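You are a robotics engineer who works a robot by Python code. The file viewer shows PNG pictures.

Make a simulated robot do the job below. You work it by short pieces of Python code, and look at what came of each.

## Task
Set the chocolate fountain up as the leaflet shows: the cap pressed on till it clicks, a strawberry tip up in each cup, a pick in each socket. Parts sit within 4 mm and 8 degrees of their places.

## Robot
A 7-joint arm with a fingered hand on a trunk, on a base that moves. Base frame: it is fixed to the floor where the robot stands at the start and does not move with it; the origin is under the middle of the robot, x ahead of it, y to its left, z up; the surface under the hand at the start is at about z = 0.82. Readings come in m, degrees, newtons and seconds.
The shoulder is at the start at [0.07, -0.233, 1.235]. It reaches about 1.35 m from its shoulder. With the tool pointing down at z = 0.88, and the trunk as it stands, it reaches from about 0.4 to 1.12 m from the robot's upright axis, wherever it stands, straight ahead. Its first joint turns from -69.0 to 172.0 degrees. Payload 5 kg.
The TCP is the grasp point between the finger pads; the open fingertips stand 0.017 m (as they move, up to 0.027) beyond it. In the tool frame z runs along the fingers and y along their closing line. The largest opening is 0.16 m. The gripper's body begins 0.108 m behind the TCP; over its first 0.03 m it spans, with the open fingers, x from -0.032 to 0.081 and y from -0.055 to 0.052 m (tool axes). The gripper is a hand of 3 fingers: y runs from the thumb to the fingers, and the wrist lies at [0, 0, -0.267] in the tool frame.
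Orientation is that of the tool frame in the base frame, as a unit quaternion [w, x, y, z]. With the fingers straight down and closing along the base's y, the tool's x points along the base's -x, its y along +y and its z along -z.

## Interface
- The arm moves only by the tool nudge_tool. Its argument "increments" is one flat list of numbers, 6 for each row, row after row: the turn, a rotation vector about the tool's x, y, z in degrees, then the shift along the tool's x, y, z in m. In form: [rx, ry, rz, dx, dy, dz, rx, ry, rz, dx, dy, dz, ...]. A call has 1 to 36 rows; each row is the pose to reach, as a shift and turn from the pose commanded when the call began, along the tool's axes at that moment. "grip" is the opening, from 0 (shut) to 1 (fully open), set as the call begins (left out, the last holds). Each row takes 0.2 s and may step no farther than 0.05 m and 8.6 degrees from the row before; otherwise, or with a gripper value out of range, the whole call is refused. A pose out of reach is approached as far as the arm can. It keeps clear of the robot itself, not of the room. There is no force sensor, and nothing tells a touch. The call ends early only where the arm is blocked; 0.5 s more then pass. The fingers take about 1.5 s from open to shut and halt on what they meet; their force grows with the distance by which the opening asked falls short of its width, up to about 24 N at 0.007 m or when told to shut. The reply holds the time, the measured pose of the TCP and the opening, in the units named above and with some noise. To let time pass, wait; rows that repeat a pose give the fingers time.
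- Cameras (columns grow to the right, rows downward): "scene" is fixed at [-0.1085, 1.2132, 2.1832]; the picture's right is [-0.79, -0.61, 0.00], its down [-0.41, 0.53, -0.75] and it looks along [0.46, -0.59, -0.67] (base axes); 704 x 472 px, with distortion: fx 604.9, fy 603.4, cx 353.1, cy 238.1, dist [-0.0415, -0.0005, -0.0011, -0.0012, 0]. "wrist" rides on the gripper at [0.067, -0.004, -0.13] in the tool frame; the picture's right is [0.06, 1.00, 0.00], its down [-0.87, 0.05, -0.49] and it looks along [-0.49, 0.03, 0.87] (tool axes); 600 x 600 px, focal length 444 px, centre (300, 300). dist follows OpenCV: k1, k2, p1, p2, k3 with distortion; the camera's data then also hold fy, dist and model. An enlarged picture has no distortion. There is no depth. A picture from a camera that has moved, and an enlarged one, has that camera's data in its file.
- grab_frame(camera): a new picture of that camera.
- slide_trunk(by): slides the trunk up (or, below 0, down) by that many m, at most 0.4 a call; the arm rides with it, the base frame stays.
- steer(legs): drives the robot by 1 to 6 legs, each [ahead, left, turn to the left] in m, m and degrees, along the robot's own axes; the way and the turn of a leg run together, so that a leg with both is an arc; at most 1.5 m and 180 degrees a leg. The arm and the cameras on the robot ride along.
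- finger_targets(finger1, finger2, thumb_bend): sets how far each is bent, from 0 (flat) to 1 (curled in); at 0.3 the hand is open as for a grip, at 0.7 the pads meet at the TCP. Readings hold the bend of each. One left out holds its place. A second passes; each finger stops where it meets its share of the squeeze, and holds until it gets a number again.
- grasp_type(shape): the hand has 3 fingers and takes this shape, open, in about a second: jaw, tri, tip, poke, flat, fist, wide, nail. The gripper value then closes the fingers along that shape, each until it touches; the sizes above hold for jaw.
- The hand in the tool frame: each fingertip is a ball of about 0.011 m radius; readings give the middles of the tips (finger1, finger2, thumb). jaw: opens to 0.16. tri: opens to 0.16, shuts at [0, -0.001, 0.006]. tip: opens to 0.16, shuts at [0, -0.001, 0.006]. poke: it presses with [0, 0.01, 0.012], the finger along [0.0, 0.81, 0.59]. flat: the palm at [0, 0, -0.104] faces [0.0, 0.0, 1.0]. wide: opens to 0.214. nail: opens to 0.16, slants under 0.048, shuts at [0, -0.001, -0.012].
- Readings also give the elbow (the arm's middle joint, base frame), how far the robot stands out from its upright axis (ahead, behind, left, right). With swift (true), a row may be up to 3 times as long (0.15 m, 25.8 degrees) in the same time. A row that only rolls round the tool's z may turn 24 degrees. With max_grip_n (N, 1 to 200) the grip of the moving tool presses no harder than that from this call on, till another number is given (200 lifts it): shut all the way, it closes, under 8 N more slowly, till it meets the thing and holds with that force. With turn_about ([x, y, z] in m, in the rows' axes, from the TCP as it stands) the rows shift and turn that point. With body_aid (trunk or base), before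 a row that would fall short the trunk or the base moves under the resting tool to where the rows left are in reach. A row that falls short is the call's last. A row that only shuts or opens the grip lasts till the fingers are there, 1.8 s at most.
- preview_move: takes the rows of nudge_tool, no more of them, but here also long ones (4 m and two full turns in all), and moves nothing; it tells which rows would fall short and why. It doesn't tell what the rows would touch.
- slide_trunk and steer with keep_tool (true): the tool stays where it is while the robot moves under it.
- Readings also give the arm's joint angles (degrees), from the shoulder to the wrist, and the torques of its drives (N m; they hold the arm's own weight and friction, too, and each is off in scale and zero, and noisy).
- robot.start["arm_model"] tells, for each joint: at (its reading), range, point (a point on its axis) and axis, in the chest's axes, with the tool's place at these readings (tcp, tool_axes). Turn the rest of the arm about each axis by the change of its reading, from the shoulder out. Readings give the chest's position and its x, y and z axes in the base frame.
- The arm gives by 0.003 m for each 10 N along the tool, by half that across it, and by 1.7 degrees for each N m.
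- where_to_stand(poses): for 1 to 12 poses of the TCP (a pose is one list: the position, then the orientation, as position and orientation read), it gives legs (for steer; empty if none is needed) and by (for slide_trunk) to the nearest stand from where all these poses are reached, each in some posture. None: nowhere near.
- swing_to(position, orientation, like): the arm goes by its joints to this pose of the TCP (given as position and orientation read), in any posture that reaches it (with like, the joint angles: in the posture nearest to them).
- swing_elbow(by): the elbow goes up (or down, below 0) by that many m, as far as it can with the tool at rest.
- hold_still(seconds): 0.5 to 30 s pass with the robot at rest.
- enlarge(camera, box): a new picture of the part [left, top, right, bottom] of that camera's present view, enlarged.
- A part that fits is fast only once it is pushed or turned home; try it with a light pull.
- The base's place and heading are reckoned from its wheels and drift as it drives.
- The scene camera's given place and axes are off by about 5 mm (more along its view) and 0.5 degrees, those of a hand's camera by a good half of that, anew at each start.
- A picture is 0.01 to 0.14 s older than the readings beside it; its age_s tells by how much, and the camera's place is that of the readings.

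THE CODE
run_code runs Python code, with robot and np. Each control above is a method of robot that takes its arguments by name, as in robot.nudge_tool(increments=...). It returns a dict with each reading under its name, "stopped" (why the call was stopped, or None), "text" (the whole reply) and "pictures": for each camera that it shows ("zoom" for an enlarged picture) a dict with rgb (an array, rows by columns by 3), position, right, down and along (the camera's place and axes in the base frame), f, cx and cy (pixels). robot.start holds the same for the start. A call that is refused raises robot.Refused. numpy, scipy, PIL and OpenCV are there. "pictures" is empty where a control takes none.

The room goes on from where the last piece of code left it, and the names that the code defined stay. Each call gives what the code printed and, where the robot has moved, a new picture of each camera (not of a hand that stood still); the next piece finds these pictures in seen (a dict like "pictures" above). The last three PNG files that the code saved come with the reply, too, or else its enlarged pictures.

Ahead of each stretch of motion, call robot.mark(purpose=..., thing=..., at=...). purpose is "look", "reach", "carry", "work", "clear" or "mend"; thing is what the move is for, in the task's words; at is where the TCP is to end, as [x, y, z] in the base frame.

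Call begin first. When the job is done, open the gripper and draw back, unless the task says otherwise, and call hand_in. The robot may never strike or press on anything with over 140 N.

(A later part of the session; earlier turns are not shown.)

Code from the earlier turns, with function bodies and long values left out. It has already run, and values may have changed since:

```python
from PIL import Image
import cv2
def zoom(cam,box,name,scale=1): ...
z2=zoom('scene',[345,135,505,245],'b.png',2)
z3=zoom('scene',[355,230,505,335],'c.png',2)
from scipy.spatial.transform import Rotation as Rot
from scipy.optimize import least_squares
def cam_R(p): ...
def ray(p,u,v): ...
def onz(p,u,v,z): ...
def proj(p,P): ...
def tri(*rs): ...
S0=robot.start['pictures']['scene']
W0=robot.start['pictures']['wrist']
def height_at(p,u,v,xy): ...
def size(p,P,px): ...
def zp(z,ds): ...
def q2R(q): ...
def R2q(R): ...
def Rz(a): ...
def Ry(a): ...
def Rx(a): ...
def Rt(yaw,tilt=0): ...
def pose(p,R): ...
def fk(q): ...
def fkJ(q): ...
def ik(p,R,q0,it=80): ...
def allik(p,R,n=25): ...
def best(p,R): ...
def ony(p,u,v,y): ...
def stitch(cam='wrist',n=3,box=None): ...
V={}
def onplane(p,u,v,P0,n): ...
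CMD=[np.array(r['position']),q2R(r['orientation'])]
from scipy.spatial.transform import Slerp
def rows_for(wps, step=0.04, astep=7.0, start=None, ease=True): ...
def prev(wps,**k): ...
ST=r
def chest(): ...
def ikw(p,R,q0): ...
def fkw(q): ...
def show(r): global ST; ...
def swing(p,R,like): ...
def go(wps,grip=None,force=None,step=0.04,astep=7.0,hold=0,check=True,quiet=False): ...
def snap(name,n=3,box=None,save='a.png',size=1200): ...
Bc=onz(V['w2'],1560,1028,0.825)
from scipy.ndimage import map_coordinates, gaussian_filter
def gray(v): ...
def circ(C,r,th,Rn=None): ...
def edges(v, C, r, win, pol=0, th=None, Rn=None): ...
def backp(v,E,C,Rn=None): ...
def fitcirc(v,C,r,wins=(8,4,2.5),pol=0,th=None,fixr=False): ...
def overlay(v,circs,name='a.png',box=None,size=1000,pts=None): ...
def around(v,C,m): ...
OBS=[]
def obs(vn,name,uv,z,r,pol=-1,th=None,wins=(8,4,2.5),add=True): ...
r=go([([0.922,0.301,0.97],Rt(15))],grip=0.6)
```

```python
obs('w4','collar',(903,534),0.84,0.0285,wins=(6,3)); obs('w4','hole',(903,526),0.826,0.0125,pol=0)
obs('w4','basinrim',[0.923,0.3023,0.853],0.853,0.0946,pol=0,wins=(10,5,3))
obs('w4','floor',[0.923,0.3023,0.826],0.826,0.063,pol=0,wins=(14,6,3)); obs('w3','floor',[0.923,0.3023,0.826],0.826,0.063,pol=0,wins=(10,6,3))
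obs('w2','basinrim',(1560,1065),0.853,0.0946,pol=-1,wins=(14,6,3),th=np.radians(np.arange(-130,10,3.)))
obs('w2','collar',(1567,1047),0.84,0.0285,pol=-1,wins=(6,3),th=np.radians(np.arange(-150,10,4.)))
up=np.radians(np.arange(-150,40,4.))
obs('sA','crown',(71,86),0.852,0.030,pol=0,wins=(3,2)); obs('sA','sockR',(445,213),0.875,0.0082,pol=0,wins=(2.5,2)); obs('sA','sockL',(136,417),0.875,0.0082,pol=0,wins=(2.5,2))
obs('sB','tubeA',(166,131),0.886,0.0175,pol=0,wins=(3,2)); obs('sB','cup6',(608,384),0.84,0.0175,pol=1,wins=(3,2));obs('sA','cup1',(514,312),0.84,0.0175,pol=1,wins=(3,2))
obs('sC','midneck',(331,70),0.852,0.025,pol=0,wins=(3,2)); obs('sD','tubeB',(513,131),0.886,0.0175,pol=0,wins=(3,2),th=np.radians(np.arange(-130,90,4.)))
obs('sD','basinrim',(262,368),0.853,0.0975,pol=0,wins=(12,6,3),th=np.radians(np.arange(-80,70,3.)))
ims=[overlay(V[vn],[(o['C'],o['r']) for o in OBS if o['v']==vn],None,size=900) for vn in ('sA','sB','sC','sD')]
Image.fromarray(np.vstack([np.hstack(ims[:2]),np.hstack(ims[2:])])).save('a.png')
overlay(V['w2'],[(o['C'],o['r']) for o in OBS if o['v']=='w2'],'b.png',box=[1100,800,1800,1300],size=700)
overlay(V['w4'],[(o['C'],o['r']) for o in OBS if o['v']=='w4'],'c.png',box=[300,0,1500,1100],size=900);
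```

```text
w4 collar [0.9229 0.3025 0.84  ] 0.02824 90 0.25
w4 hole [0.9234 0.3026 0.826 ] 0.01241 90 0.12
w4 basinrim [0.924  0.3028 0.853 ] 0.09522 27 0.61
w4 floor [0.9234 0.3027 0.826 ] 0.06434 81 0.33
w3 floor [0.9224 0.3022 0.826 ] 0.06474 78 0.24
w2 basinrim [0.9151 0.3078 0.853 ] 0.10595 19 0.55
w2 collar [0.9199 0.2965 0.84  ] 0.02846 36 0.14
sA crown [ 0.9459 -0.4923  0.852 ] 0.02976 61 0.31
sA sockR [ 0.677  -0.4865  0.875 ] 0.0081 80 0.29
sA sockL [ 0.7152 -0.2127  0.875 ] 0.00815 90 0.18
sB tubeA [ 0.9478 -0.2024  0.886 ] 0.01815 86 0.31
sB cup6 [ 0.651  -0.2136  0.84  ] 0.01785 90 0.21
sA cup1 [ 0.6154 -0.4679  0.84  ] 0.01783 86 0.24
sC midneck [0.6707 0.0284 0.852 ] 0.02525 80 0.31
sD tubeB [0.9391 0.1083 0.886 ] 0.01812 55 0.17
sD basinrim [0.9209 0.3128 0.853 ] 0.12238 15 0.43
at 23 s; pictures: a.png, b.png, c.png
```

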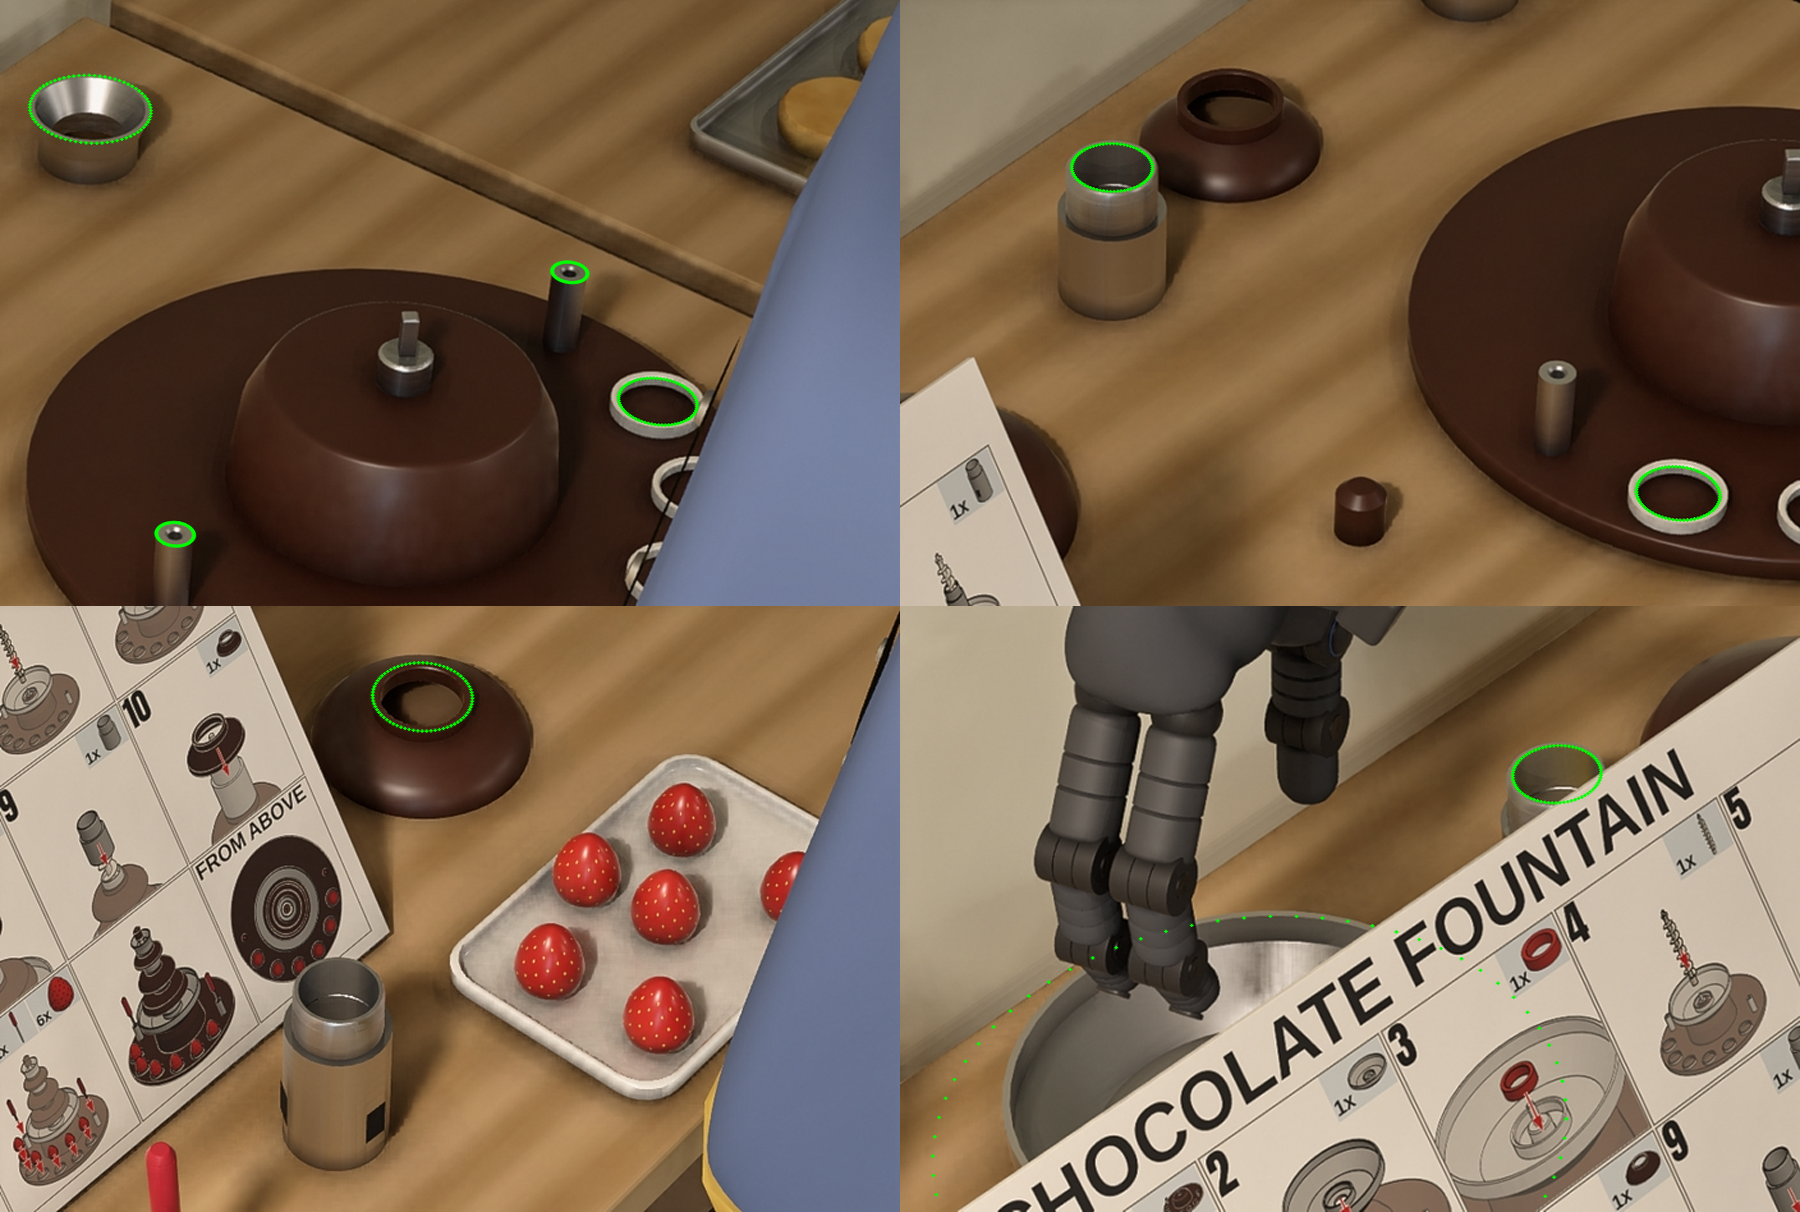

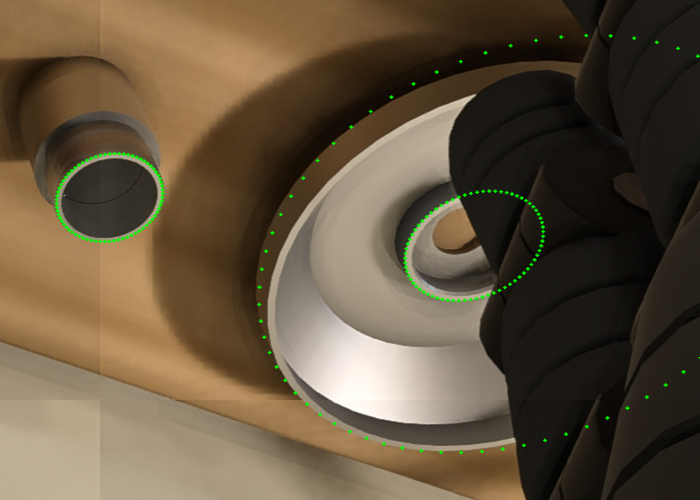

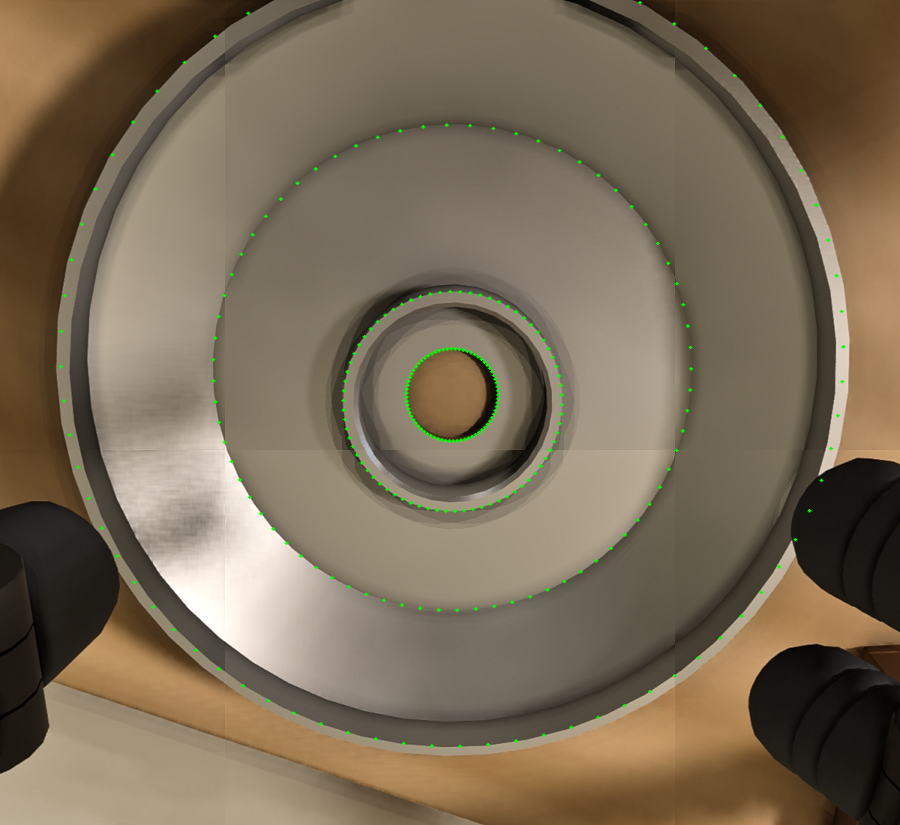

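```python
OBS[:]=[o for o in OBS if o['name']!='basinrim' and not o['name'].startswith('cup')]
for o in OBS:
    if o['v'][0]=='s' and o['name'].startswith('tube'): o['nor']=True
for vn,v in V.items():
    if 'raw' not in v: v['raw']=(np.array(v['position']),cam_R(v))
CAL=dict(w=np.zeros(6),s=np.zeros(6))
def corr(raw,c):
    p,R=raw  # R rows: right, down, along
    return p+R.T@c[3:], cv2.Rodrigues(np.array(c[:3],float))[0].T@R
def setcam(v,p,R): v['position']=p; v['right'],v['down'],v['along']=R
GROUPS=[['hole','floor','collar']]; SAME=[('tubeA','tubeB'),('sockR','sockL')]
EXTRA=[]
def bundle(verbose=True):
    names=sorted({o['name'] for o in OBS}); views=sorted({o['v'] for o in OBS if o['v'][0]=='w'})
    for o in OBS:
        if 'uv' not in o:
            v=V[o['v']]; o['uv']=proj(v,[o['C']])[0]; o['rp']=o['r']*v['f']/np.dot(o['C']-v['position'],v['along'])
    x0=np.r_[CAL['w'],CAL['s'],np.zeros(6*len(views)),np.concatenate([np.r_[[o for o in OBS if o['name']==n][0]['C'],[o for o in OBS if o['name']==n][0]['r']] for n in names])]
    def unpack(x):
        return x[:6],x[6:12],{v:x[12+6*i:18+6*i] for i,v in enumerate(views)},{n:x[12+6*len(views)+4*i:16+6*len(views)+4*i] for i,n in enumerate(names)}
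    def res(x,detail=False):
        w,s,dv,L=unpack(x); out=[]; cams={}
        for o in OBS:
            v=V[o['v']]
            if o['v'] not in cams: cams[o['v']]=corr(corr(v['raw'],dv[o['v']]),w) if o['v'][0]=='w' else corr(v['raw'],s)
            p,R=cams[o['v']]; c=R@(L[o['name']][:3]-p); uv=np.array([v['cx'],v['cy']])+v['f']*c[:2]/c[2]
            e=np.r_[(uv-o['uv'])/o.get('sig',0.6),0 if o.get('nor') else (L[o['name']][3]*v['f']/c[2]-o['rp'])/0.4]; out+=list(e)
            if detail and np.abs(e).max()>1.2: print('  res',o['v'],o['name'],e.round(1))
        out+=list(w/np.r_[[0.005]*3,[0.003]*3])+list(s/np.r_[[0.012]*3,[0.012]*3])
        for v in views: out+=list(dv[v]/np.r_[[0.0012]*3,[0.0004]*3])
        for g in GROUPS:
            g=[n for n in g if n in L]
            for n in g[1:]: out+=list((L[n][:2]-L[g[0]][:2])/0.0001)
        for a,b in SAME:
            if a in L and b in L: out+=list((L[a][2:]-L[b][2:])/[0.0002,0.00005])
        for f in EXTRA: out+=list(f(L,w))
        out+=list((x-x0)[12+6*len(views):]/0.05)
        return np.array(out)
    s=least_squares(res,x0,x_scale=0.001,loss='soft_l1',f_scale=2.0); w,sc,dv,L=unpack(s.x); sd=np.sqrt(np.diag(np.linalg.inv(s.jac.T@s.jac))); sw,ss,_,sL=unpack(sd)
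    CAL['w'],CAL['s']=w.copy(),sc.copy()
    for vn,v in V.items():
        if 'raw' not in v: v['raw']=(np.array(v['position']),cam_R(v))
        if vn[0]=='w': setcam(v,*corr(corr(v['raw'],dv.get(vn,np.zeros(6))),w))
        else: setcam(v,*corr(v['raw'],sc))
    if verbose:
        res(s.x,True); print('cost',round(s.cost,1),'wrist deg',np.degrees(w[:3]).round(2),'+-',np.degrees(sw[:3]).round(2),'mm',(w[3:]*1e3).round(1),'+-',(sw[3:]*1e3).round(1)); print('scene',np.degrees(sc[:3]).round(2),(sc[3:]*1e3).round(1))
        for n in names: print('  ',n,L[n],(sL[n]*1e3).round(1))
    global LM; LM={n:L[n].copy() for n in names}; return LM
bundle();
```

```text
cost 5.2 wrist deg [-0.07 -0.05 -0.07] +- [0.16 0.13 0.12] mm [-2.2  1.4  0.5] +- [2.9 2.7 2.8]
scene [-0.27 -0.02  0.52] [5.6 1.3 3.1]
   bigneck [ 0.9002 -0.0119  0.8563  0.0248] [20.6  7.9 45.   2.5]
   collar [0.9266 0.301  0.8339 0.0289] [2.8 2.8 3.2 0.1]
   crown [ 0.9294 -0.4815  0.8468  0.0296] [3.6 3.3 3.4 0.2]
   floor [0.9266 0.301  0.8217 0.0655] [2.8 2.8 3.3 0.3]
   hole [0.9266 0.301  0.8218 0.0126] [2.8 2.8 3.3 0.1]
   midneck [0.6592 0.037  0.8496 0.025 ] [2.7 2.7 3.1 0.1]
   sockL [ 0.7005 -0.2008  0.8729  0.0081] [2.9 2.8 3.1 0.1]
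   sockR [ 0.6596 -0.4692  0.8729  0.0081] [3.1 3.  3.1 0.1]
   tubeA [ 0.9295 -0.1893  0.8867  0.0197] [3.1 3.  3.1 0.1]
   tubeB [0.9248 0.1161 0.8866 0.0197] [2.8 2.9 3.  0.1]
at 23 s; pictures: none, as the robot has not moved
```

```python
# nominal mount from readings
def tcp_of(v): return np.array(v['read']['position']),q2R(v['read']['orientation'])
Ms=[]
for vn in ('w1','w2','w3','w4'):
    p,R=tcp_of(V[vn]); cp,cR=V[vn]['raw']; Ms.append((R.T@(cp-p),cR@R)); print(Ms[-1][0],Ms[-1][1].ravel())
MP=np.mean([m[0] for m in Ms],0); MR=Rot.from_matrix([m[1] for m in Ms]).mean().as_matrix()
def toolview(v,c=None):
    d={k:v[k] for k in ('f','cx','cy','rgb')}; setcam(d,*corr((MP,MR),CAL['w'] if c is None else c)); return d
def sphere_circle(v,C,r):
    d=np.array(C)-v['position']; D=np.linalg.norm(d); d/=D
    a=np.cross(d,v['down']);a/=np.linalg.norm(a); a*=np.sign(a@v['right']); b=np.cross(d,a); b*=np.sign(b@v['down'])
    return (np.array(C)-d*r*r/D, r*np.sqrt(1-r*r/D/D), np.stack([a,b,d],1))
tv=toolview(V['w4']); overlay(tv,[sphere_circle(tv,c,0.011) for c in V['w4']['read']['fingertips']],'a.png',box=[0,500,1800,1200],size=1800)
tv=toolview(V['w3']); overlay(tv,[sphere_circle(tv,c,0.011) for c in V['w3']['read']['fingertips']],'b.png',box=[0,500,1800,1200],size=1800);
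```

```text
[ 0.0658 -0.0044 -0.13  ] [ 0.0611  0.9982 -0.003  -0.8682  0.0515 -0.4936 -0.4925  0.0328  0.8696]
[ 0.0667 -0.0039 -0.1291] [ 0.0628  0.998   0.0004 -0.8696  0.0549 -0.4906 -0.4896  0.0305  0.8714]
[ 0.0662 -0.0047 -0.1286] [ 0.061   0.9982 -0.0017 -0.8702  0.0524 -0.4901 -0.4891  0.0314  0.8717]
[ 0.0654 -0.0045 -0.1283] [ 0.0611  0.9981 -0.0007 -0.8689  0.0527 -0.4919 -0.4911  0.0307  0.8706]
at 23 s; pictures: a.png, b.png
```

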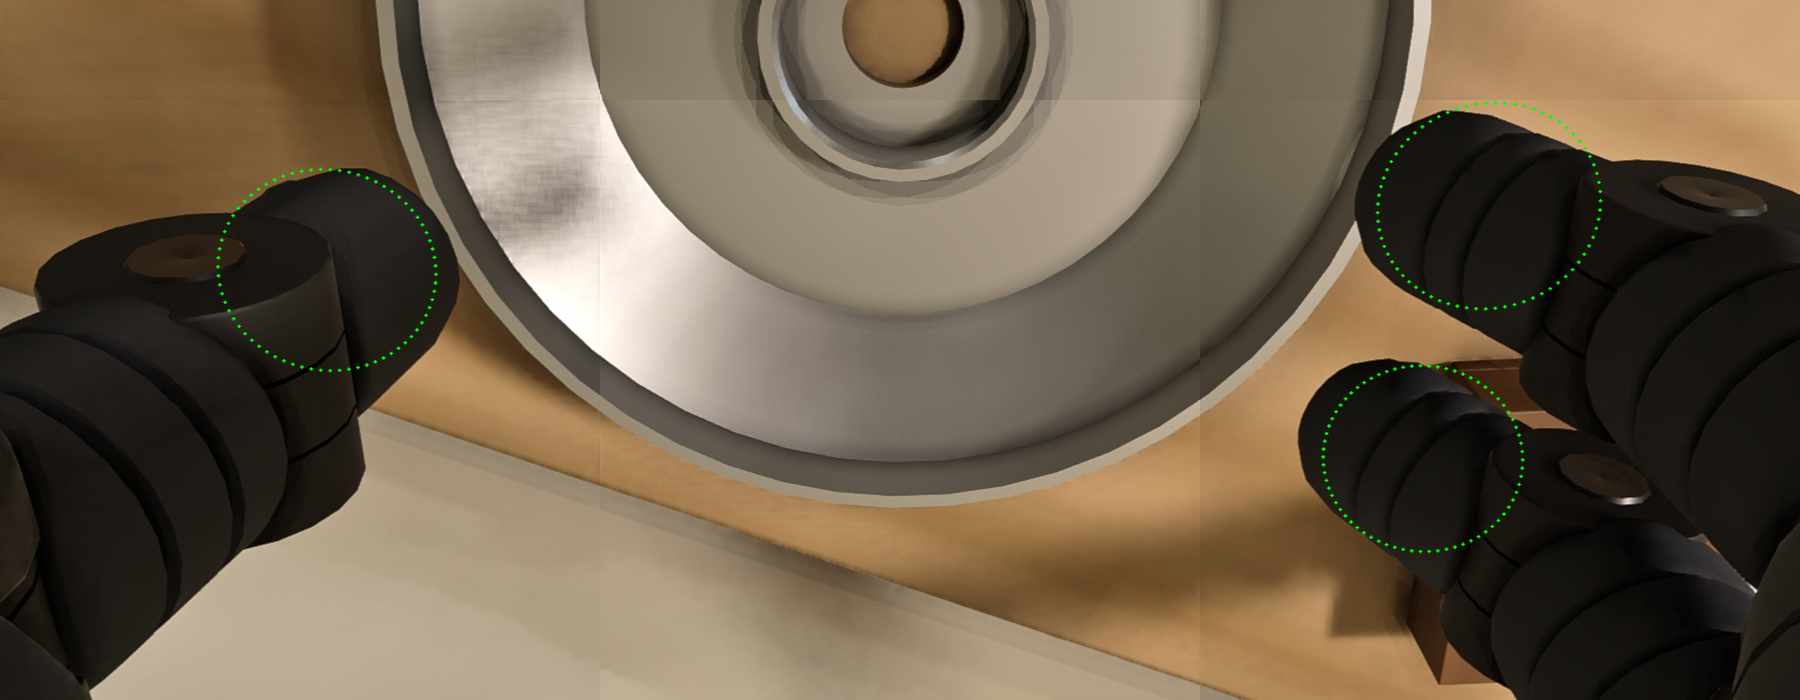

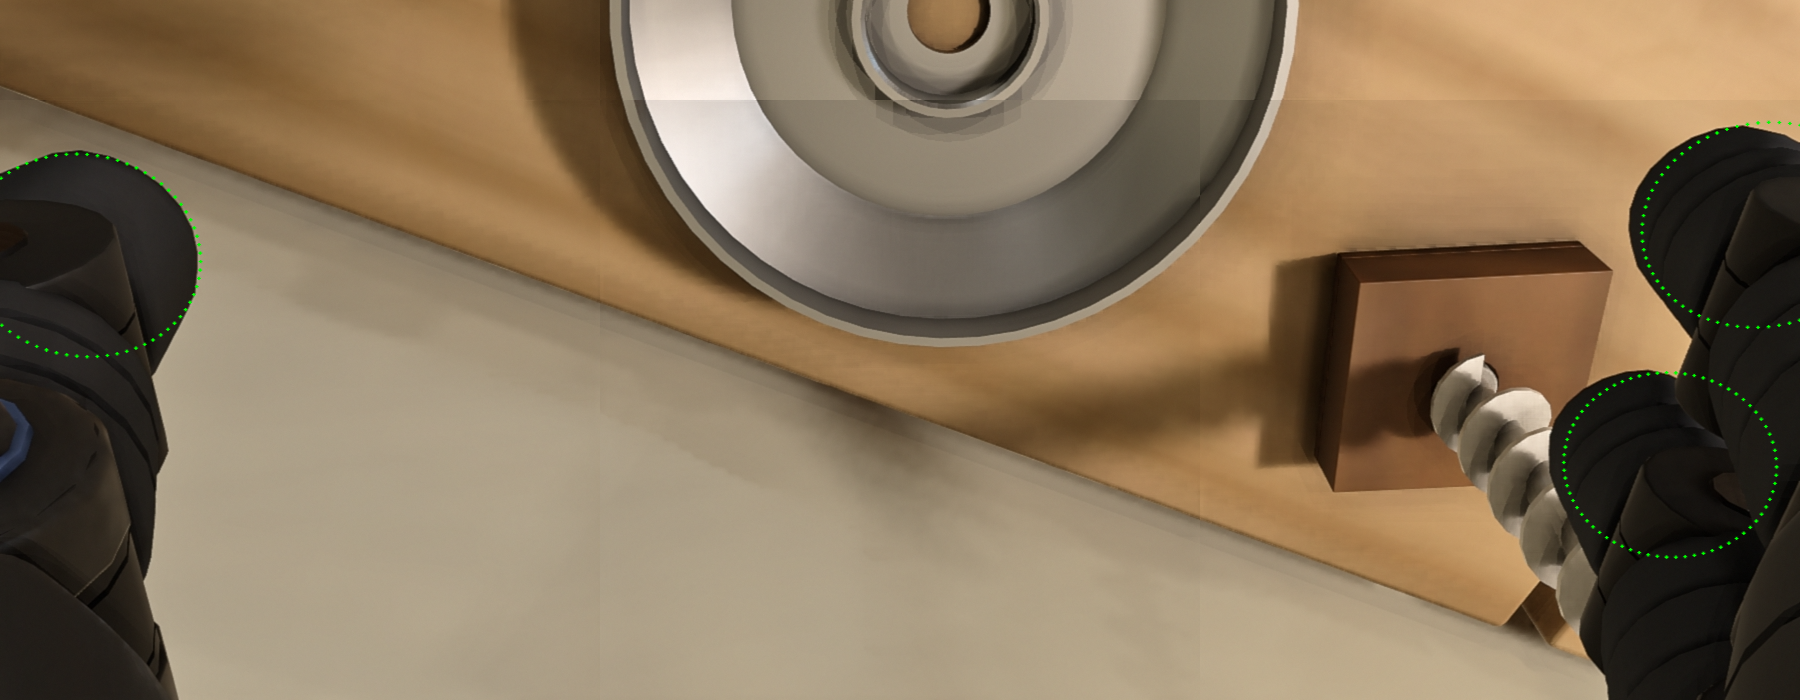

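```python
tv=toolview(V['w3']); TIPS=[]
for c,thr in (([0.015,0.0905,0.006],(130,265)),([-0.015,0.0905,0.006],(130,265)),([0,-0.0917,0.005],(-110,25))):
    C,r,Rn=sphere_circle(tv,c,0.011); E=edges(tv,C,r,22,pol=1,th=np.radians(np.arange(*thr,5.)),Rn=Rn)
    d=np.stack([(E[:,0]-tv['cx'])/tv['f'],(E[:,1]-tv['cy'])/tv['f'],np.ones(len(E))],1); d/=np.linalg.norm(d,axis=1)[:,None]
    TIPS.append((np.array(c),d))
    # free fit of the sphere
    f=lambda x:(np.linalg.norm(np.cross(d@cam_R(tv),x-tv['position']),axis=1)-0.011)*1e3
    s=least_squares(f,c,loss='soft_l1',f_scale=0.1); print(c,s.x,len(E),np.std(s.fun).round(2))
def tipres(L,w):
    p,R=corr((MP,MR),w); out=[]
    for c,d in TIPS: out+=list((np.linalg.norm(np.cross(d@R,c-p),axis=1)-0.011)[::6]/0.0007)
    return out
EXTRA[:]=[tipres]
import inspect
SIGV=np.r_[[0.0004]*3,[0.00015]*3]
def bundle(verbose=True):
    names=sorted({o['name'] for o in OBS}); views=sorted({o['v'] for o in OBS if o['v'][0]=='w'})
    for o in OBS:
        if 'uv' not in o:
            v=V[o['v']]; o['uv']=proj(v,[o['C']])[0]; o['rp']=o['r']*v['f']/np.dot(o['C']-v['position'],v['along'])
    x0=np.r_[CAL['w'],CAL['s'],np.zeros(6*len(views)),np.concatenate([LM[n] if n in LM else np.r_[[o for o in OBS if o['name']==n][0]['C'],[o for o in OBS if o['name']==n][0]['r']] for n in names])]
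    def unpack(x):
        return x[:6],x[6:12],{v:x[12+6*i:18+6*i] for i,v in enumerate(views)},{n:x[12+6*len(views)+4*i:16+6*len(views)+4*i] for i,n in enumerate(names)}
    def res(x,detail=False):
        w,s,dv,L=unpack(x); out=[]; cams={}
        for o in OBS:
            v=V[o['v']]
            if o['v'] not in cams: cams[o['v']]=corr(corr(v['raw'],dv[o['v']]),w) if o['v'][0]=='w' else corr(v['raw'],s)
            p,R=cams[o['v']]; c=R@(L[o['name']][:3]-p); uv=np.array([v['cx'],v['cy']])+v['f']*c[:2]/c[2]
            e=np.r_[(uv-o['uv'])/o.get('sig',0.6),0 if o.get('nor') else (L[o['name']][3]*v['f']/c[2]-o['rp'])/0.5]; out+=list(e)
            if detail and np.abs(e).max()>1.5: print('  res',o['v'],o['name'],e.round(1))
        out+=list(w/np.r_[[0.005]*3,[0.003]*3])+list(s/np.r_[[0.012]*3,[0.012]*3])
        for v in views: out+=list(dv[v]/SIGV)
        for g in GROUPS:
            g=[n for n in g if n in L]
            for n in g[1:]: out+=list((L[n][:2]-L[g[0]][:2])/0.0001)
        for a,b in SAME:
            if a in L and b in L: out+=list((L[a][2:]-L[b][2:])/[0.0002,0.00005])
        for f in EXTRA: out+=list(f(L,w))
        out+=list((x-x0)[12+6*len(views):]/0.05)
        return np.array(out)
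    s=least_squares(res,x0,x_scale=0.001,loss='soft_l1',f_scale=2.0,max_nfev=25); w,sc,dv,L=unpack(s.x); sd=np.sqrt(np.diag(np.linalg.inv(s.jac.T@s.jac))); sw,ss,_,sL=unpack(sd)
    CAL['w'],CAL['s']=w.copy(),sc.copy()
    for vn,v in V.items():
        if vn[0]=='w': setcam(v,*corr(corr(v['raw'],dv.get(vn,np.zeros(6))),w))
        else: setcam(v,*corr(v['raw'],sc))
    if verbose:
        res(s.x,True); print('cost',round(s.cost,1),'wrist deg',np.degrees(w[:3]).round(2),'+-',np.degrees(sw[:3]).round(2),'mm',(w[3:]*1e3).round(1),'+-',(sw[3:]*1e3).round(1)); print('scene',np.degrees(sc[:3]).round(2),(sc[3:]*1e3).round(1))
        for n in names: print('  ',n,L[n],(sL[n]*1e3).round(1))
    LM.update({n:L[n].copy() for n in names}); return LM
bundle();
```

```text
[0.015, 0.0905, 0.006] [0.0145 0.09   0.0088] 27 0.28
[-0.015, 0.0905, 0.006] [-0.0154  0.089   0.0072] 24 0.25
[0, -0.0917, 0.005] [ 0.0032 -0.0889 -0.0001] 27 0.1
  res w1 tubeA [-1.  -1.7 -0.6]
cost 19.4 wrist deg [-0.35 -0.07 -0.25] +- [0.11 0.09 0.07] mm [-1.   1.5 -1.3] +- [0.4 0.4 0.6]
scene [-0.11 -0.24  0.51] [12.2  5.3  1.4]
   bigneck [ 0.9018 -0.0104  0.8573  0.0249] [20.6  7.4 44.9  2.5]
   collar [0.9268 0.302  0.8368 0.0289] [0.6 0.4 1.3 0.1]
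   crown [ 0.9319 -0.4802  0.8501  0.0296] [1.5 1.1 1.5 0.2]
   floor [0.9268 0.302  0.8247 0.0652] [0.6 0.4 1.5 0.3]
   hole [0.9268 0.302  0.8248 0.0126] [0.6 0.4 1.5 0.1]
   midneck [0.6601 0.0375 0.8514 0.025 ] [0.6 0.6 1.1 0.1]
   sockL [ 0.7018 -0.1999  0.8753  0.0081] [0.7 0.6 1.1 0.1]
   sockR [ 0.6617 -0.4683  0.8753  0.0081] [0.9 0.8 1.1 0.1]
   tubeA [ 0.9307 -0.1879  0.8897  0.0197] [0.8 0.6 0.8 0.1]
   tubeB [0.9252 0.1174 0.8895 0.0197] [0.6 0.5 0.8 0.1]
at 23 s; pictures: none, as the robot has not moved
```

```python
Ms.append((q2R(robot.start['orientation']).T@(W0['position']-robot.start['position']),cam_R(W0)@q2R(robot.start['orientation'])))
def clean(cp,cR):
    cR=Rot.from_matrix(cR).as_matrix(); R=cR.T@MR; return cp-R@MP,R
TCP=[None,None]
def show(r):
    global ST,MP,MR
    ST=r
    w=robot.grab_frame(camera='wrist')['pictures']['wrist']
    p=np.array(r['position']);R=q2R(r['orientation'])
    Ms.append((R.T@(w['position']-p),cam_R(w)@R))
    MP=np.mean([m[0] for m in Ms],0); MR=Rot.from_matrix([m[1] for m in Ms]).mean().as_matrix()
    p2,R2=clean(w['position'],cam_R(w)); TCP[:]=[p2,R2]
    print('t',r['time'],'stopped',r['stopped'],'tcp',p2,'err mm',((p2-CMD[0])*1000).round(1),'(read',((p-CMD[0])*1000).round(1),') rot',np.degrees(Rot.from_matrix(R2@CMD[1].T).as_rotvec()).round(2),'w',r['width'],'bend',r['bend'],'\n   q',r['joint angles'],'tq',r['joint torques'],'tips',r['fingertips'])
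def snap(name,n=3,box=None,save='a.png',size=1000):
    v=stitch(n=n,box=box); v['read']=ST; v['cmd']=(CMD[0].copy(),CMD[1].copy())
    v['raw']=(np.array(v['position']),cam_R(v)); setcam(v,*corr(v['raw'],CAL['w'])); V[name]=v
    if save:
        im=Image.fromarray(v['rgb'])
        if size and im.width!=size: im=im.resize((size,int(im.height*size/im.width)),Image.LANCZOS)
        im.save(save)
    return v
def szoom(name,P,half=56,save='b.png',scale=2):
    p,R=corr((S0['position'],cam_R(S0)),CAL['s']); s=dict(S0); setcam(s,p,R); u,v_=proj(s,[P])[0]
    hv=half*0.67; v_=min(max(v_,hv),472-hv)
    v=robot.enlarge(camera='scene',box=[float(u-half),float(v_-hv),float(u+half),float(v_+hv)])['pictures']['zoom']
    v['raw']=(np.array(v['position']),cam_R(v)); setcam(v,*corr(v['raw'],CAL['s'])); V[name]=v
    if save: Image.fromarray(v['rgb']).resize((int(704*scale),int(474*scale)),Image.LANCZOS).save(save)
    return v
def grip(g,force=None,n=1):
    kw={} if force is None else dict(max_grip_n=force)
    r=robot.nudge_tool(increments=[0.]*(6*n),grip=float(g),**kw); show(r); return r
B=LM['collar'][:2]; R=Rt(15); T=np.r_[B,0]+R@[0,0.001,0]
go([(T+[0,0,0.86],R),(T+[0,0,0.8418],R,0.01)],grip=0.5,hold=1)
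grip(0.0,force=20)
snap('w5');
```

```text
t 24.0 stopped None tcp [0.9261 0.3031 0.8438] err mm [-0.5  0.1  2. ] (read [-1.1  0.1  0.3] ) rot [ 0.29 -0.    0.15] w 0.0788 bend [0.5, 0.5, 0.5] 
   q [87.0, 9.6, -123.0, 75.5, -56.5, 4.9, 53.0] tq [51.0, 1.6, 19.01, -0.88, 0.49, -0.19, 0.14] tips [[0.0149, 0.0511, 0.0062], [-0.0151, 0.0502, 0.0065], [-0.0003, -0.0521, 0.0046]]
t 24.9 stopped None tcp [0.9259 0.3031 0.8436] err mm [-0.7  0.1  1.8] (read [-1.2  0.1  0.3] ) rot [0.38 0.01 0.1 ] w 0.06 bend [0.55, 0.55, 0.55] 
   q [87.0, 9.6, -122.9, 75.6, -56.4, 4.9, 53.0] tq [50.18, 1.19, 18.87, -1.29, 0.49, -0.41, 0.18] tips [[0.0154, 0.0413, 0.0065], [-0.0156, 0.0411, 0.0058], [-0.001, -0.0413, 0.0052]]
at 25 s; pictures: scene, wrist, a.png
```

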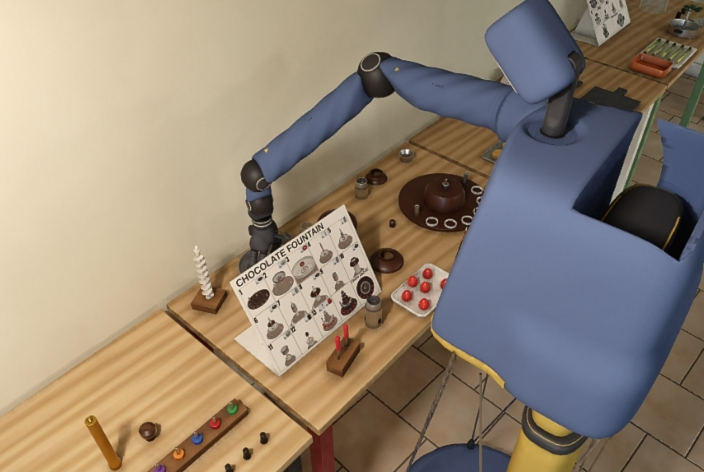

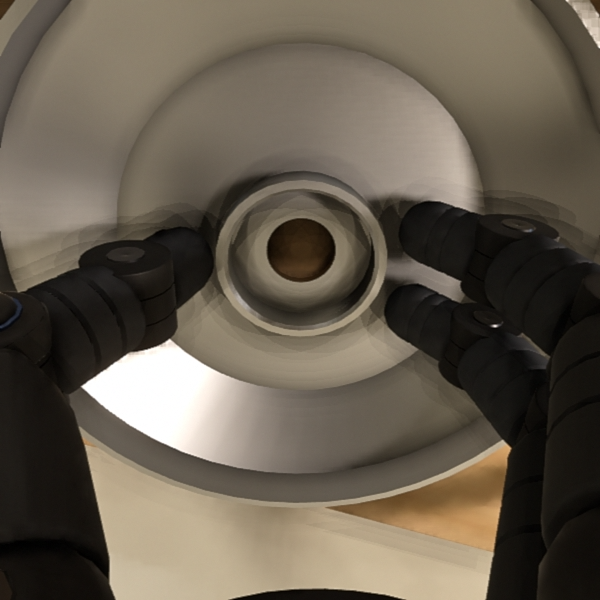

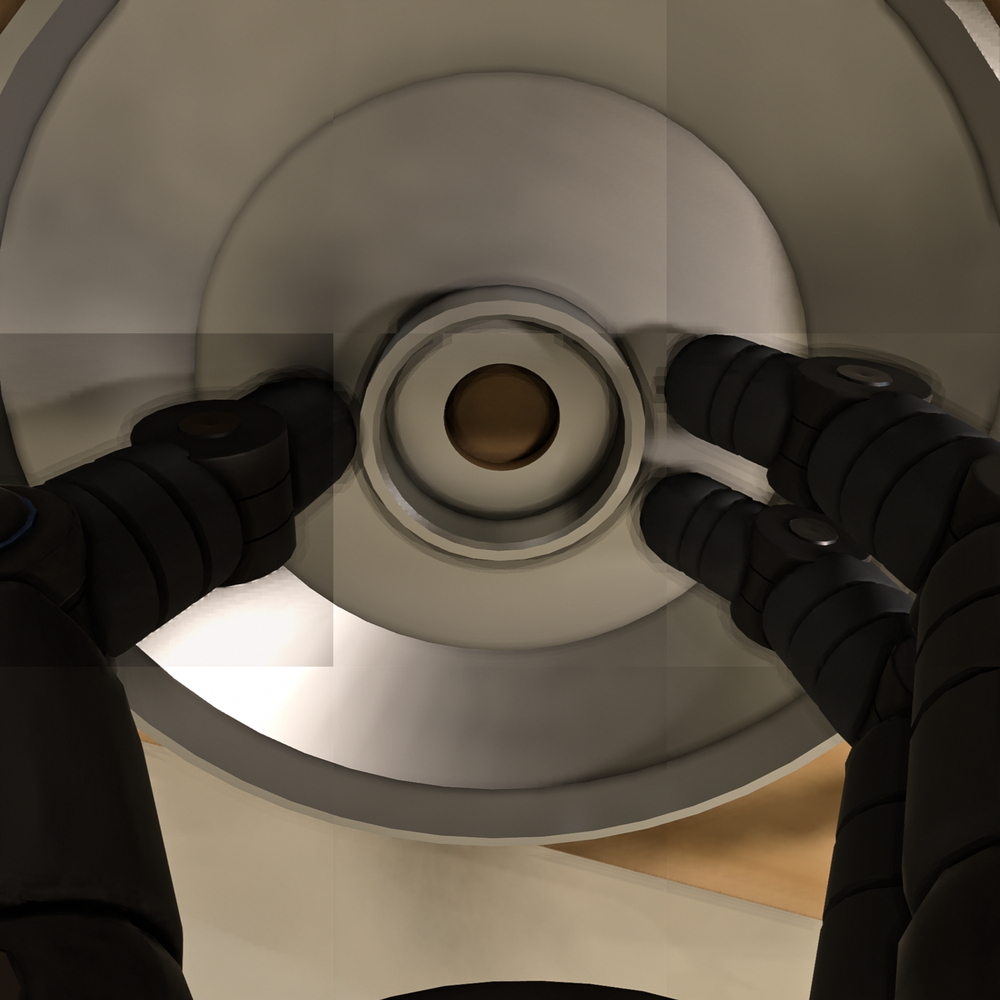

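```python
for m in Ms: print(m[0])
r=robot.hold_still(seconds=0.5); show(r)
v=snap('w5',save=None)
obs('w5','collar',LM['collar'][:3],0,0.029,wins=(12,6,3)); obs('w5','hole',LM['hole'][:3],0,0.0126,pol=0,wins=(12,6,3)); obs('w5','floor',LM['floor'][:3],0,0.065,pol=0,wins=(12,6,3))
bundle()
tv=toolview(v); overlay(tv,[sphere_circle(tv,c,0.011) for c in r['fingertips']],'a.png',box=[350,450,1550,1150],size=1400);
print(TCP[1].T@(LM['collar'][:3]-TCP[0]),TCP[1].T@(LM['hole'][:3]-TCP[0]))
```

```text
[ 0.0658 -0.0044 -0.13  ]
[ 0.0667 -0.0039 -0.1291]
[ 0.0662 -0.0047 -0.1286]
[ 0.0654 -0.0045 -0.1283]
[ 0.0659 -0.0047 -0.1294]
[ 0.065  -0.0044 -0.1312]
[ 0.0652 -0.0044 -0.1311]
t 25.4 stopped None tcp [0.9262 0.3019 0.8427] err mm [-0.3 -1.   0.9] (read [-0.9 -1.3  1. ] ) rot [ 0.27 -0.08  0.02] w 0.0494 bend [0.58, 0.58, 0.58] 
   q [87.1, 9.5, -123.0, 75.5, -56.6, 4.8, 53.2] tq [49.64, -0.64, 18.75, -1.35, 0.89, -0.3, 0.14] tips [[0.014, 0.0346, 0.0061], [-0.0147, 0.035, 0.0058], [-0.0006, -0.0379, 0.0045]]
w5 collar [0.9264 0.3021 0.8368] 0.02903 73 0.43
w5 hole [0.9264 0.302  0.8248] 0.01266 90 0.24
w5 floor [0.9266 0.3021 0.8247] 0.06568 54 0.52
cost 22.5 wrist deg [-0.25  0.01 -0.22] +- [0.06 0.05 0.06] mm [-1.   1.1 -0.9] +- [0.3 0.3 0.6]
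scene [-0.17 -0.2   0.5 ] [11.4  3.9  2.5]
   bigneck [ 0.9008 -0.01    0.8569  0.0248] [20.6  7.4 44.9  2.5]
   collar [0.9256 0.302  0.8371 0.0288] [0.4 0.4 0.7 0.1]
   crown [ 0.9306 -0.4793  0.8496  0.0295] [1.3 0.9 1.5 0.2]
   floor [0.9256 0.302  0.8255 0.065 ] [0.4 0.4 0.7 0.2]
   hole [0.9256 0.302  0.8252 0.0126] [0.4 0.4 0.8 0.1]
   midneck [0.6592 0.0379 0.8513 0.0249] [0.5 0.5 1.1 0.1]
   sockL [ 0.7009 -0.1994  0.8749  0.0081] [0.6 0.4 1.  0.1]
   sockR [ 0.6608 -0.4675  0.875   0.0081] [0.7 0.7 1.1 0.1]
   tubeA [ 0.9296 -0.1873  0.8892  0.0197] [0.6 0.5 0.7 0.1]
   tubeB [0.9243 0.1176 0.8891 0.0197] [0.5 0.4 0.7 0.1]
[0.0006 0.0002 0.0056] [0.0006 0.0001 0.0174]
at 25 s; pictures: scene, wrist, a.png
```

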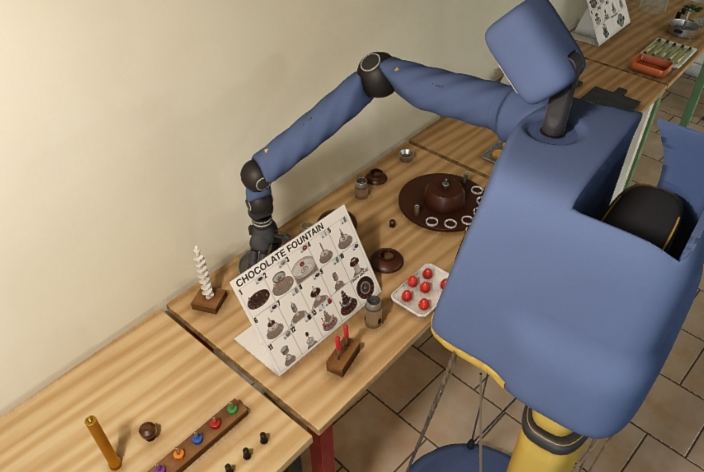

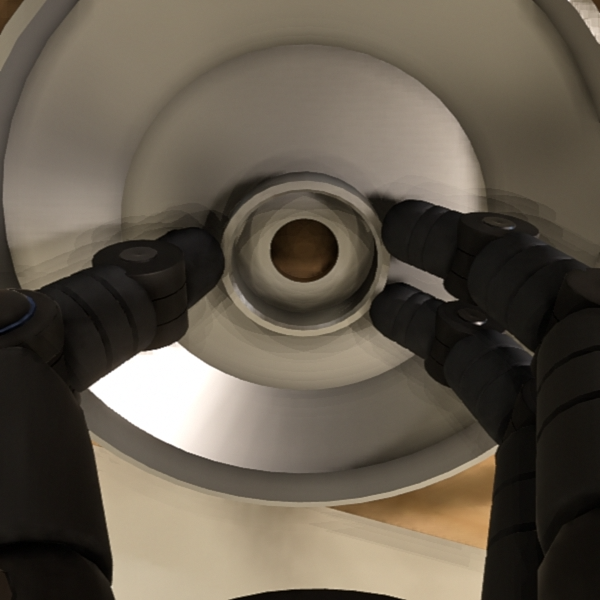

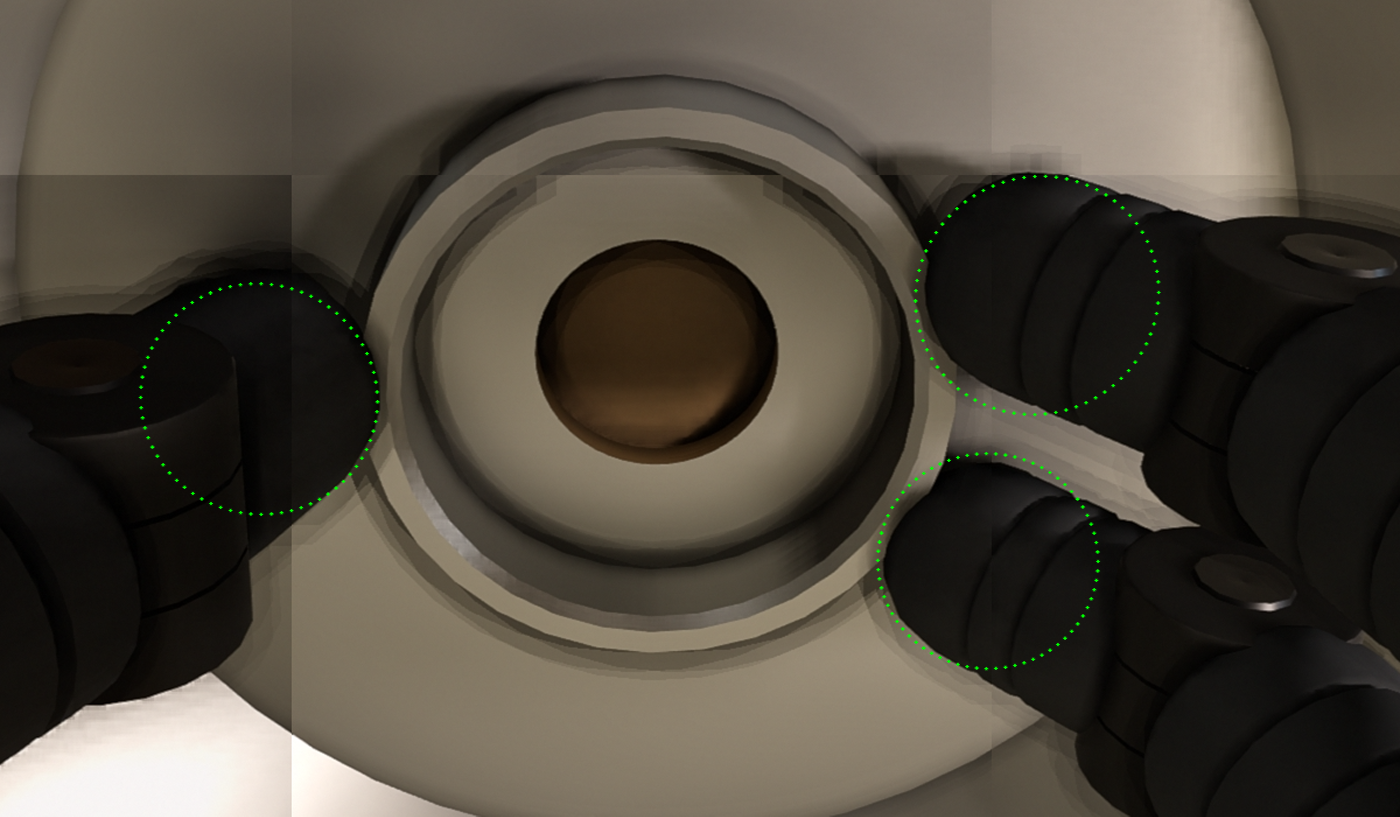

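```python
obs('w1','boss',(671,400),0.91,0.0118,pol=-1,wins=(4,2.5)); 
obs('sA','boss',(318,277),0.91,0.0118,pol=0,wins=(2,1.5))
print(tri(ray(V['w1'],671,400),ray(V['sA'],318,277)),tri(ray(V['w1'],656,415),ray(V['sA'],320.5,246)))
F=np.array([0.682,-0.334])
robot.mark(purpose='carry',thing='basin',at=[0.682,-0.334,0.915])
p=CMD[0].copy()
go([(p+[0,0,0.012],R,0.006),(p+[0,0,0.06],R,0.025)])
v=snap('w6',save='a.png',size=800)
```

```text
w1 boss [ 0.6683 -0.331   0.91  ] 0.01186 88 0.29
sA boss [ 0.6663 -0.3261  0.91  ] 0.01206 79 0.36
(array([ 0.6686, -0.3311,  0.9064]), [6.804234517544382e-05, 6.804234517546412e-05]) (array([ 0.6692, -0.3317,  0.9271]), [0.0003937672074167045, 0.0003937672074168044])
t 26.7 stopped None tcp [0.9269 0.3037 0.902 ] err mm [0.3 0.8 0.2] (read [-0.7  0.1  0.1] ) rot [ 0.16 -0.12  0.05] w 0.0483 bend [0.58, 0.58, 0.58] 
   q [90.7, 11.2, -120.5, 79.6, -60.0, 5.6, 54.5] tq [52.51, 0.82, 20.77, -1.47, 0.32, -0.16, 0.17] tips [[0.0147, 0.0338, 0.0058], [-0.0147, 0.0343, 0.0059], [0.0004, -0.0363, 0.0045]]
at 27 s; pictures: scene, wrist, a.png
```

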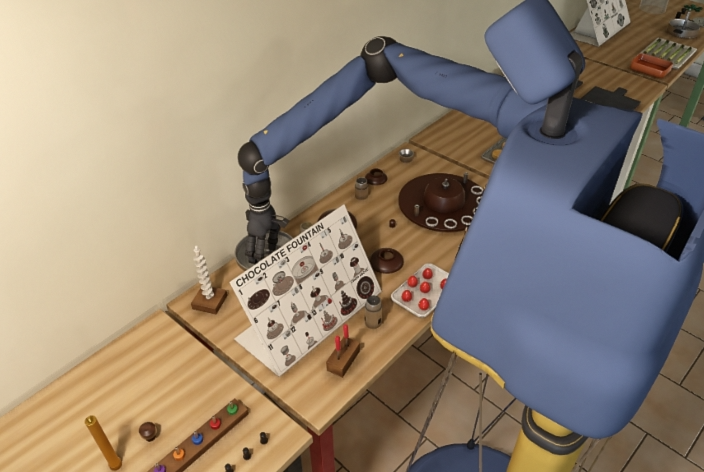

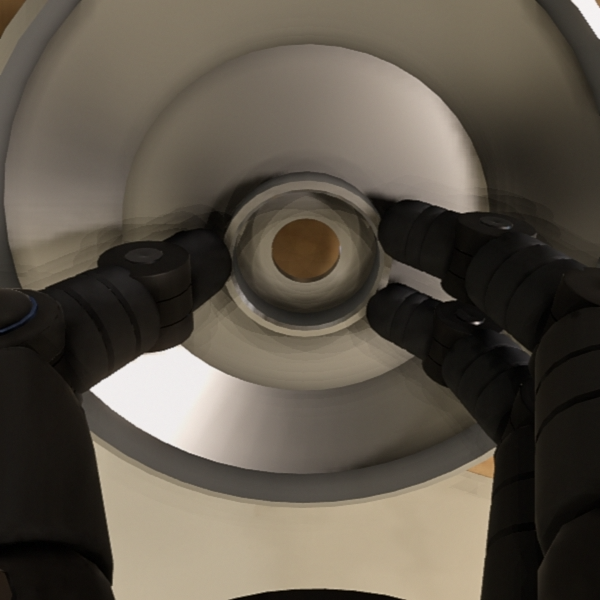

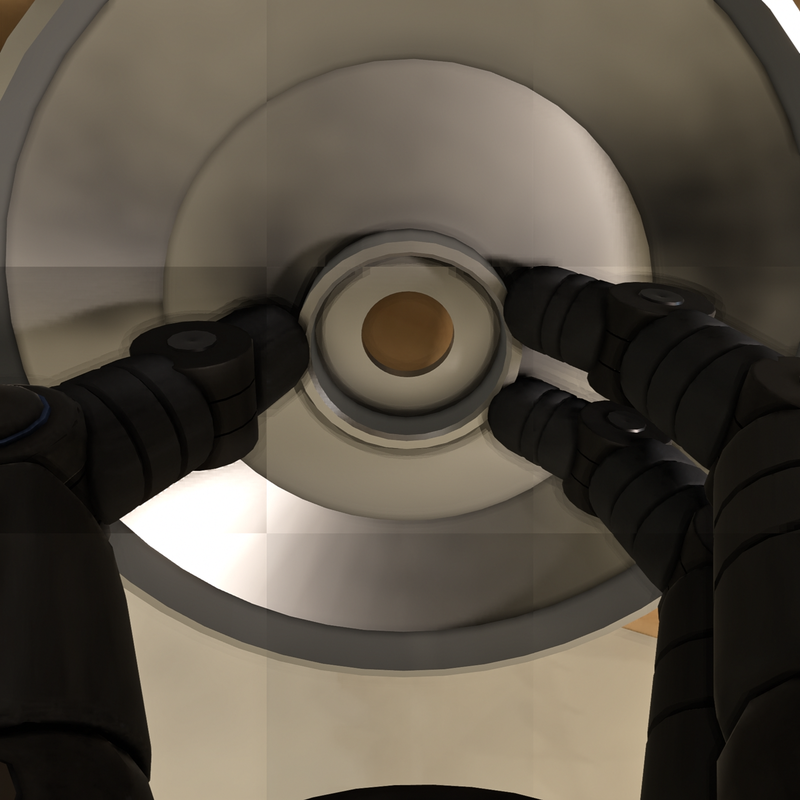

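```python
def flow(wps,step=0.045,astep=7.5,rad=0.08,first=0.015,last=0.012):
    # rounded, eased path through waypoints -> list of single-row waypoints
    Ps=[CMD[0]]+[np.array(w[0],float) for w in wps]; Rs=[CMD[1]]+[w[1] for w in wps]; n=len(Ps)-1
    sl=Slerp(np.arange(n+1),Rot.from_matrix(Rs)); lin=lambda u:np.array([np.interp(u,np.arange(n+1),np.array(Ps)[:,k]) for k in range(3)]).T
    us=np.linspace(0,n,n*200+1); X=lin(us); Ls=[max(1e-6,np.linalg.norm(Ps[i+1]-Ps[i])) for i in range(n)]
    for i in range(1,n):
        a=min(0.5,rad/Ls[i-1]); b=min(0.5,rad/Ls[i]); m=(us>=i-a)&(us<=i+b); t=((us[m]-(i-a))/(a+b))[:,None]
        X[m]=(1-t)**2*lin(i-a)+2*t*(1-t)*Ps[i]+t**2*lin(i+b)
    RR=sl(us); ds=np.linalg.norm(np.diff(X,axis=0),axis=1); da=np.degrees((RR[:-1].inv()*RR[1:]).magnitude())
    s=np.r_[0,np.cumsum(ds)]; sm=(s[1:]+s[:-1])/2
    vmax=np.minimum(step,np.minimum(np.sqrt(first**2*0.5+2*0.015*sm),np.sqrt(last**2*0.3+2*0.012*(s[-1]-sm))))
    T=np.r_[0,np.cumsum(np.maximum(ds/vmax,da/astep))]; N=max(1,int(np.ceil(T[-1])))
    uu=np.interp(np.arange(1,N+1)*T[-1]/N,T,us); uu[-1]=n
    return [(np.array([np.interp(u,us,X[:,k]) for k in range(3)]),sl([u])[0].as_matrix(),1.0) for u in uu]
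def fly(wps,grip=None,force=None,hold=0,**k):
    w=flow(wps,**k)
    if len(w)+hold>36:
        h=len(w)//2; go(w[:h],grip=grip,force=force,astep=8.5); return go(w[h:],astep=8.5,hold=hold)
    return go(w,grip=grip,force=force,astep=8.5,hold=hold)
def inhand(v,C,r,**k):
    tv=toolview(v); f=fitcirc(tv,C,r,**k); return f
f=inhand(V['w6'],[0.0006,0.0006,0.0174],0.0126); print(f['C'],f['r'],f['n'],f['rms'])
H=f['C'].copy()
F=np.array([0.6688,-0.3313])
robot.mark(purpose='carry',thing='basin',at=[0.669,-0.331,0.913])
R=Rt(-5); T=np.r_[F,0]-R@[H[0],H[1],0]
fly([([0.925,0.29,0.99],Rt(15)),([0.88,0.0,0.99],Rt(8)),(T+[0,0,0.99],R),(T+[0,0,0.962],R)],step=0.04,hold=1)
v=snap('w7',n=2,box=[200,130,400,330],save='a.png',size=900); szoom('s7',np.r_[F,0.93]);
```

```text
[0.0006 0.0007 0.0174] 0.012605844379466996 90 0.20406073266145758
t 31.6 stopped None tcp [ 0.6673 -0.3331  0.961 ] err mm [-2. -1. -1.] (read [-1.8 -0.7 -1.5] ) rot [-0.16  0.06  0.09] w 0.0481 bend [0.59, 0.58, 0.58] 
   q [97.8, 79.3, -120.2, 107.0, -68.1, -5.5, 31.1] tq [20.73, -4.82, 22.77, 1.84, 0.38, -0.32, 0.23] tips [[0.0147, 0.0338, 0.0058], [-0.0147, 0.0343, 0.0059], [0.0004, -0.0363, 0.0045]]
at 32 s; pictures: scene, wrist, a.png, b.png
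```

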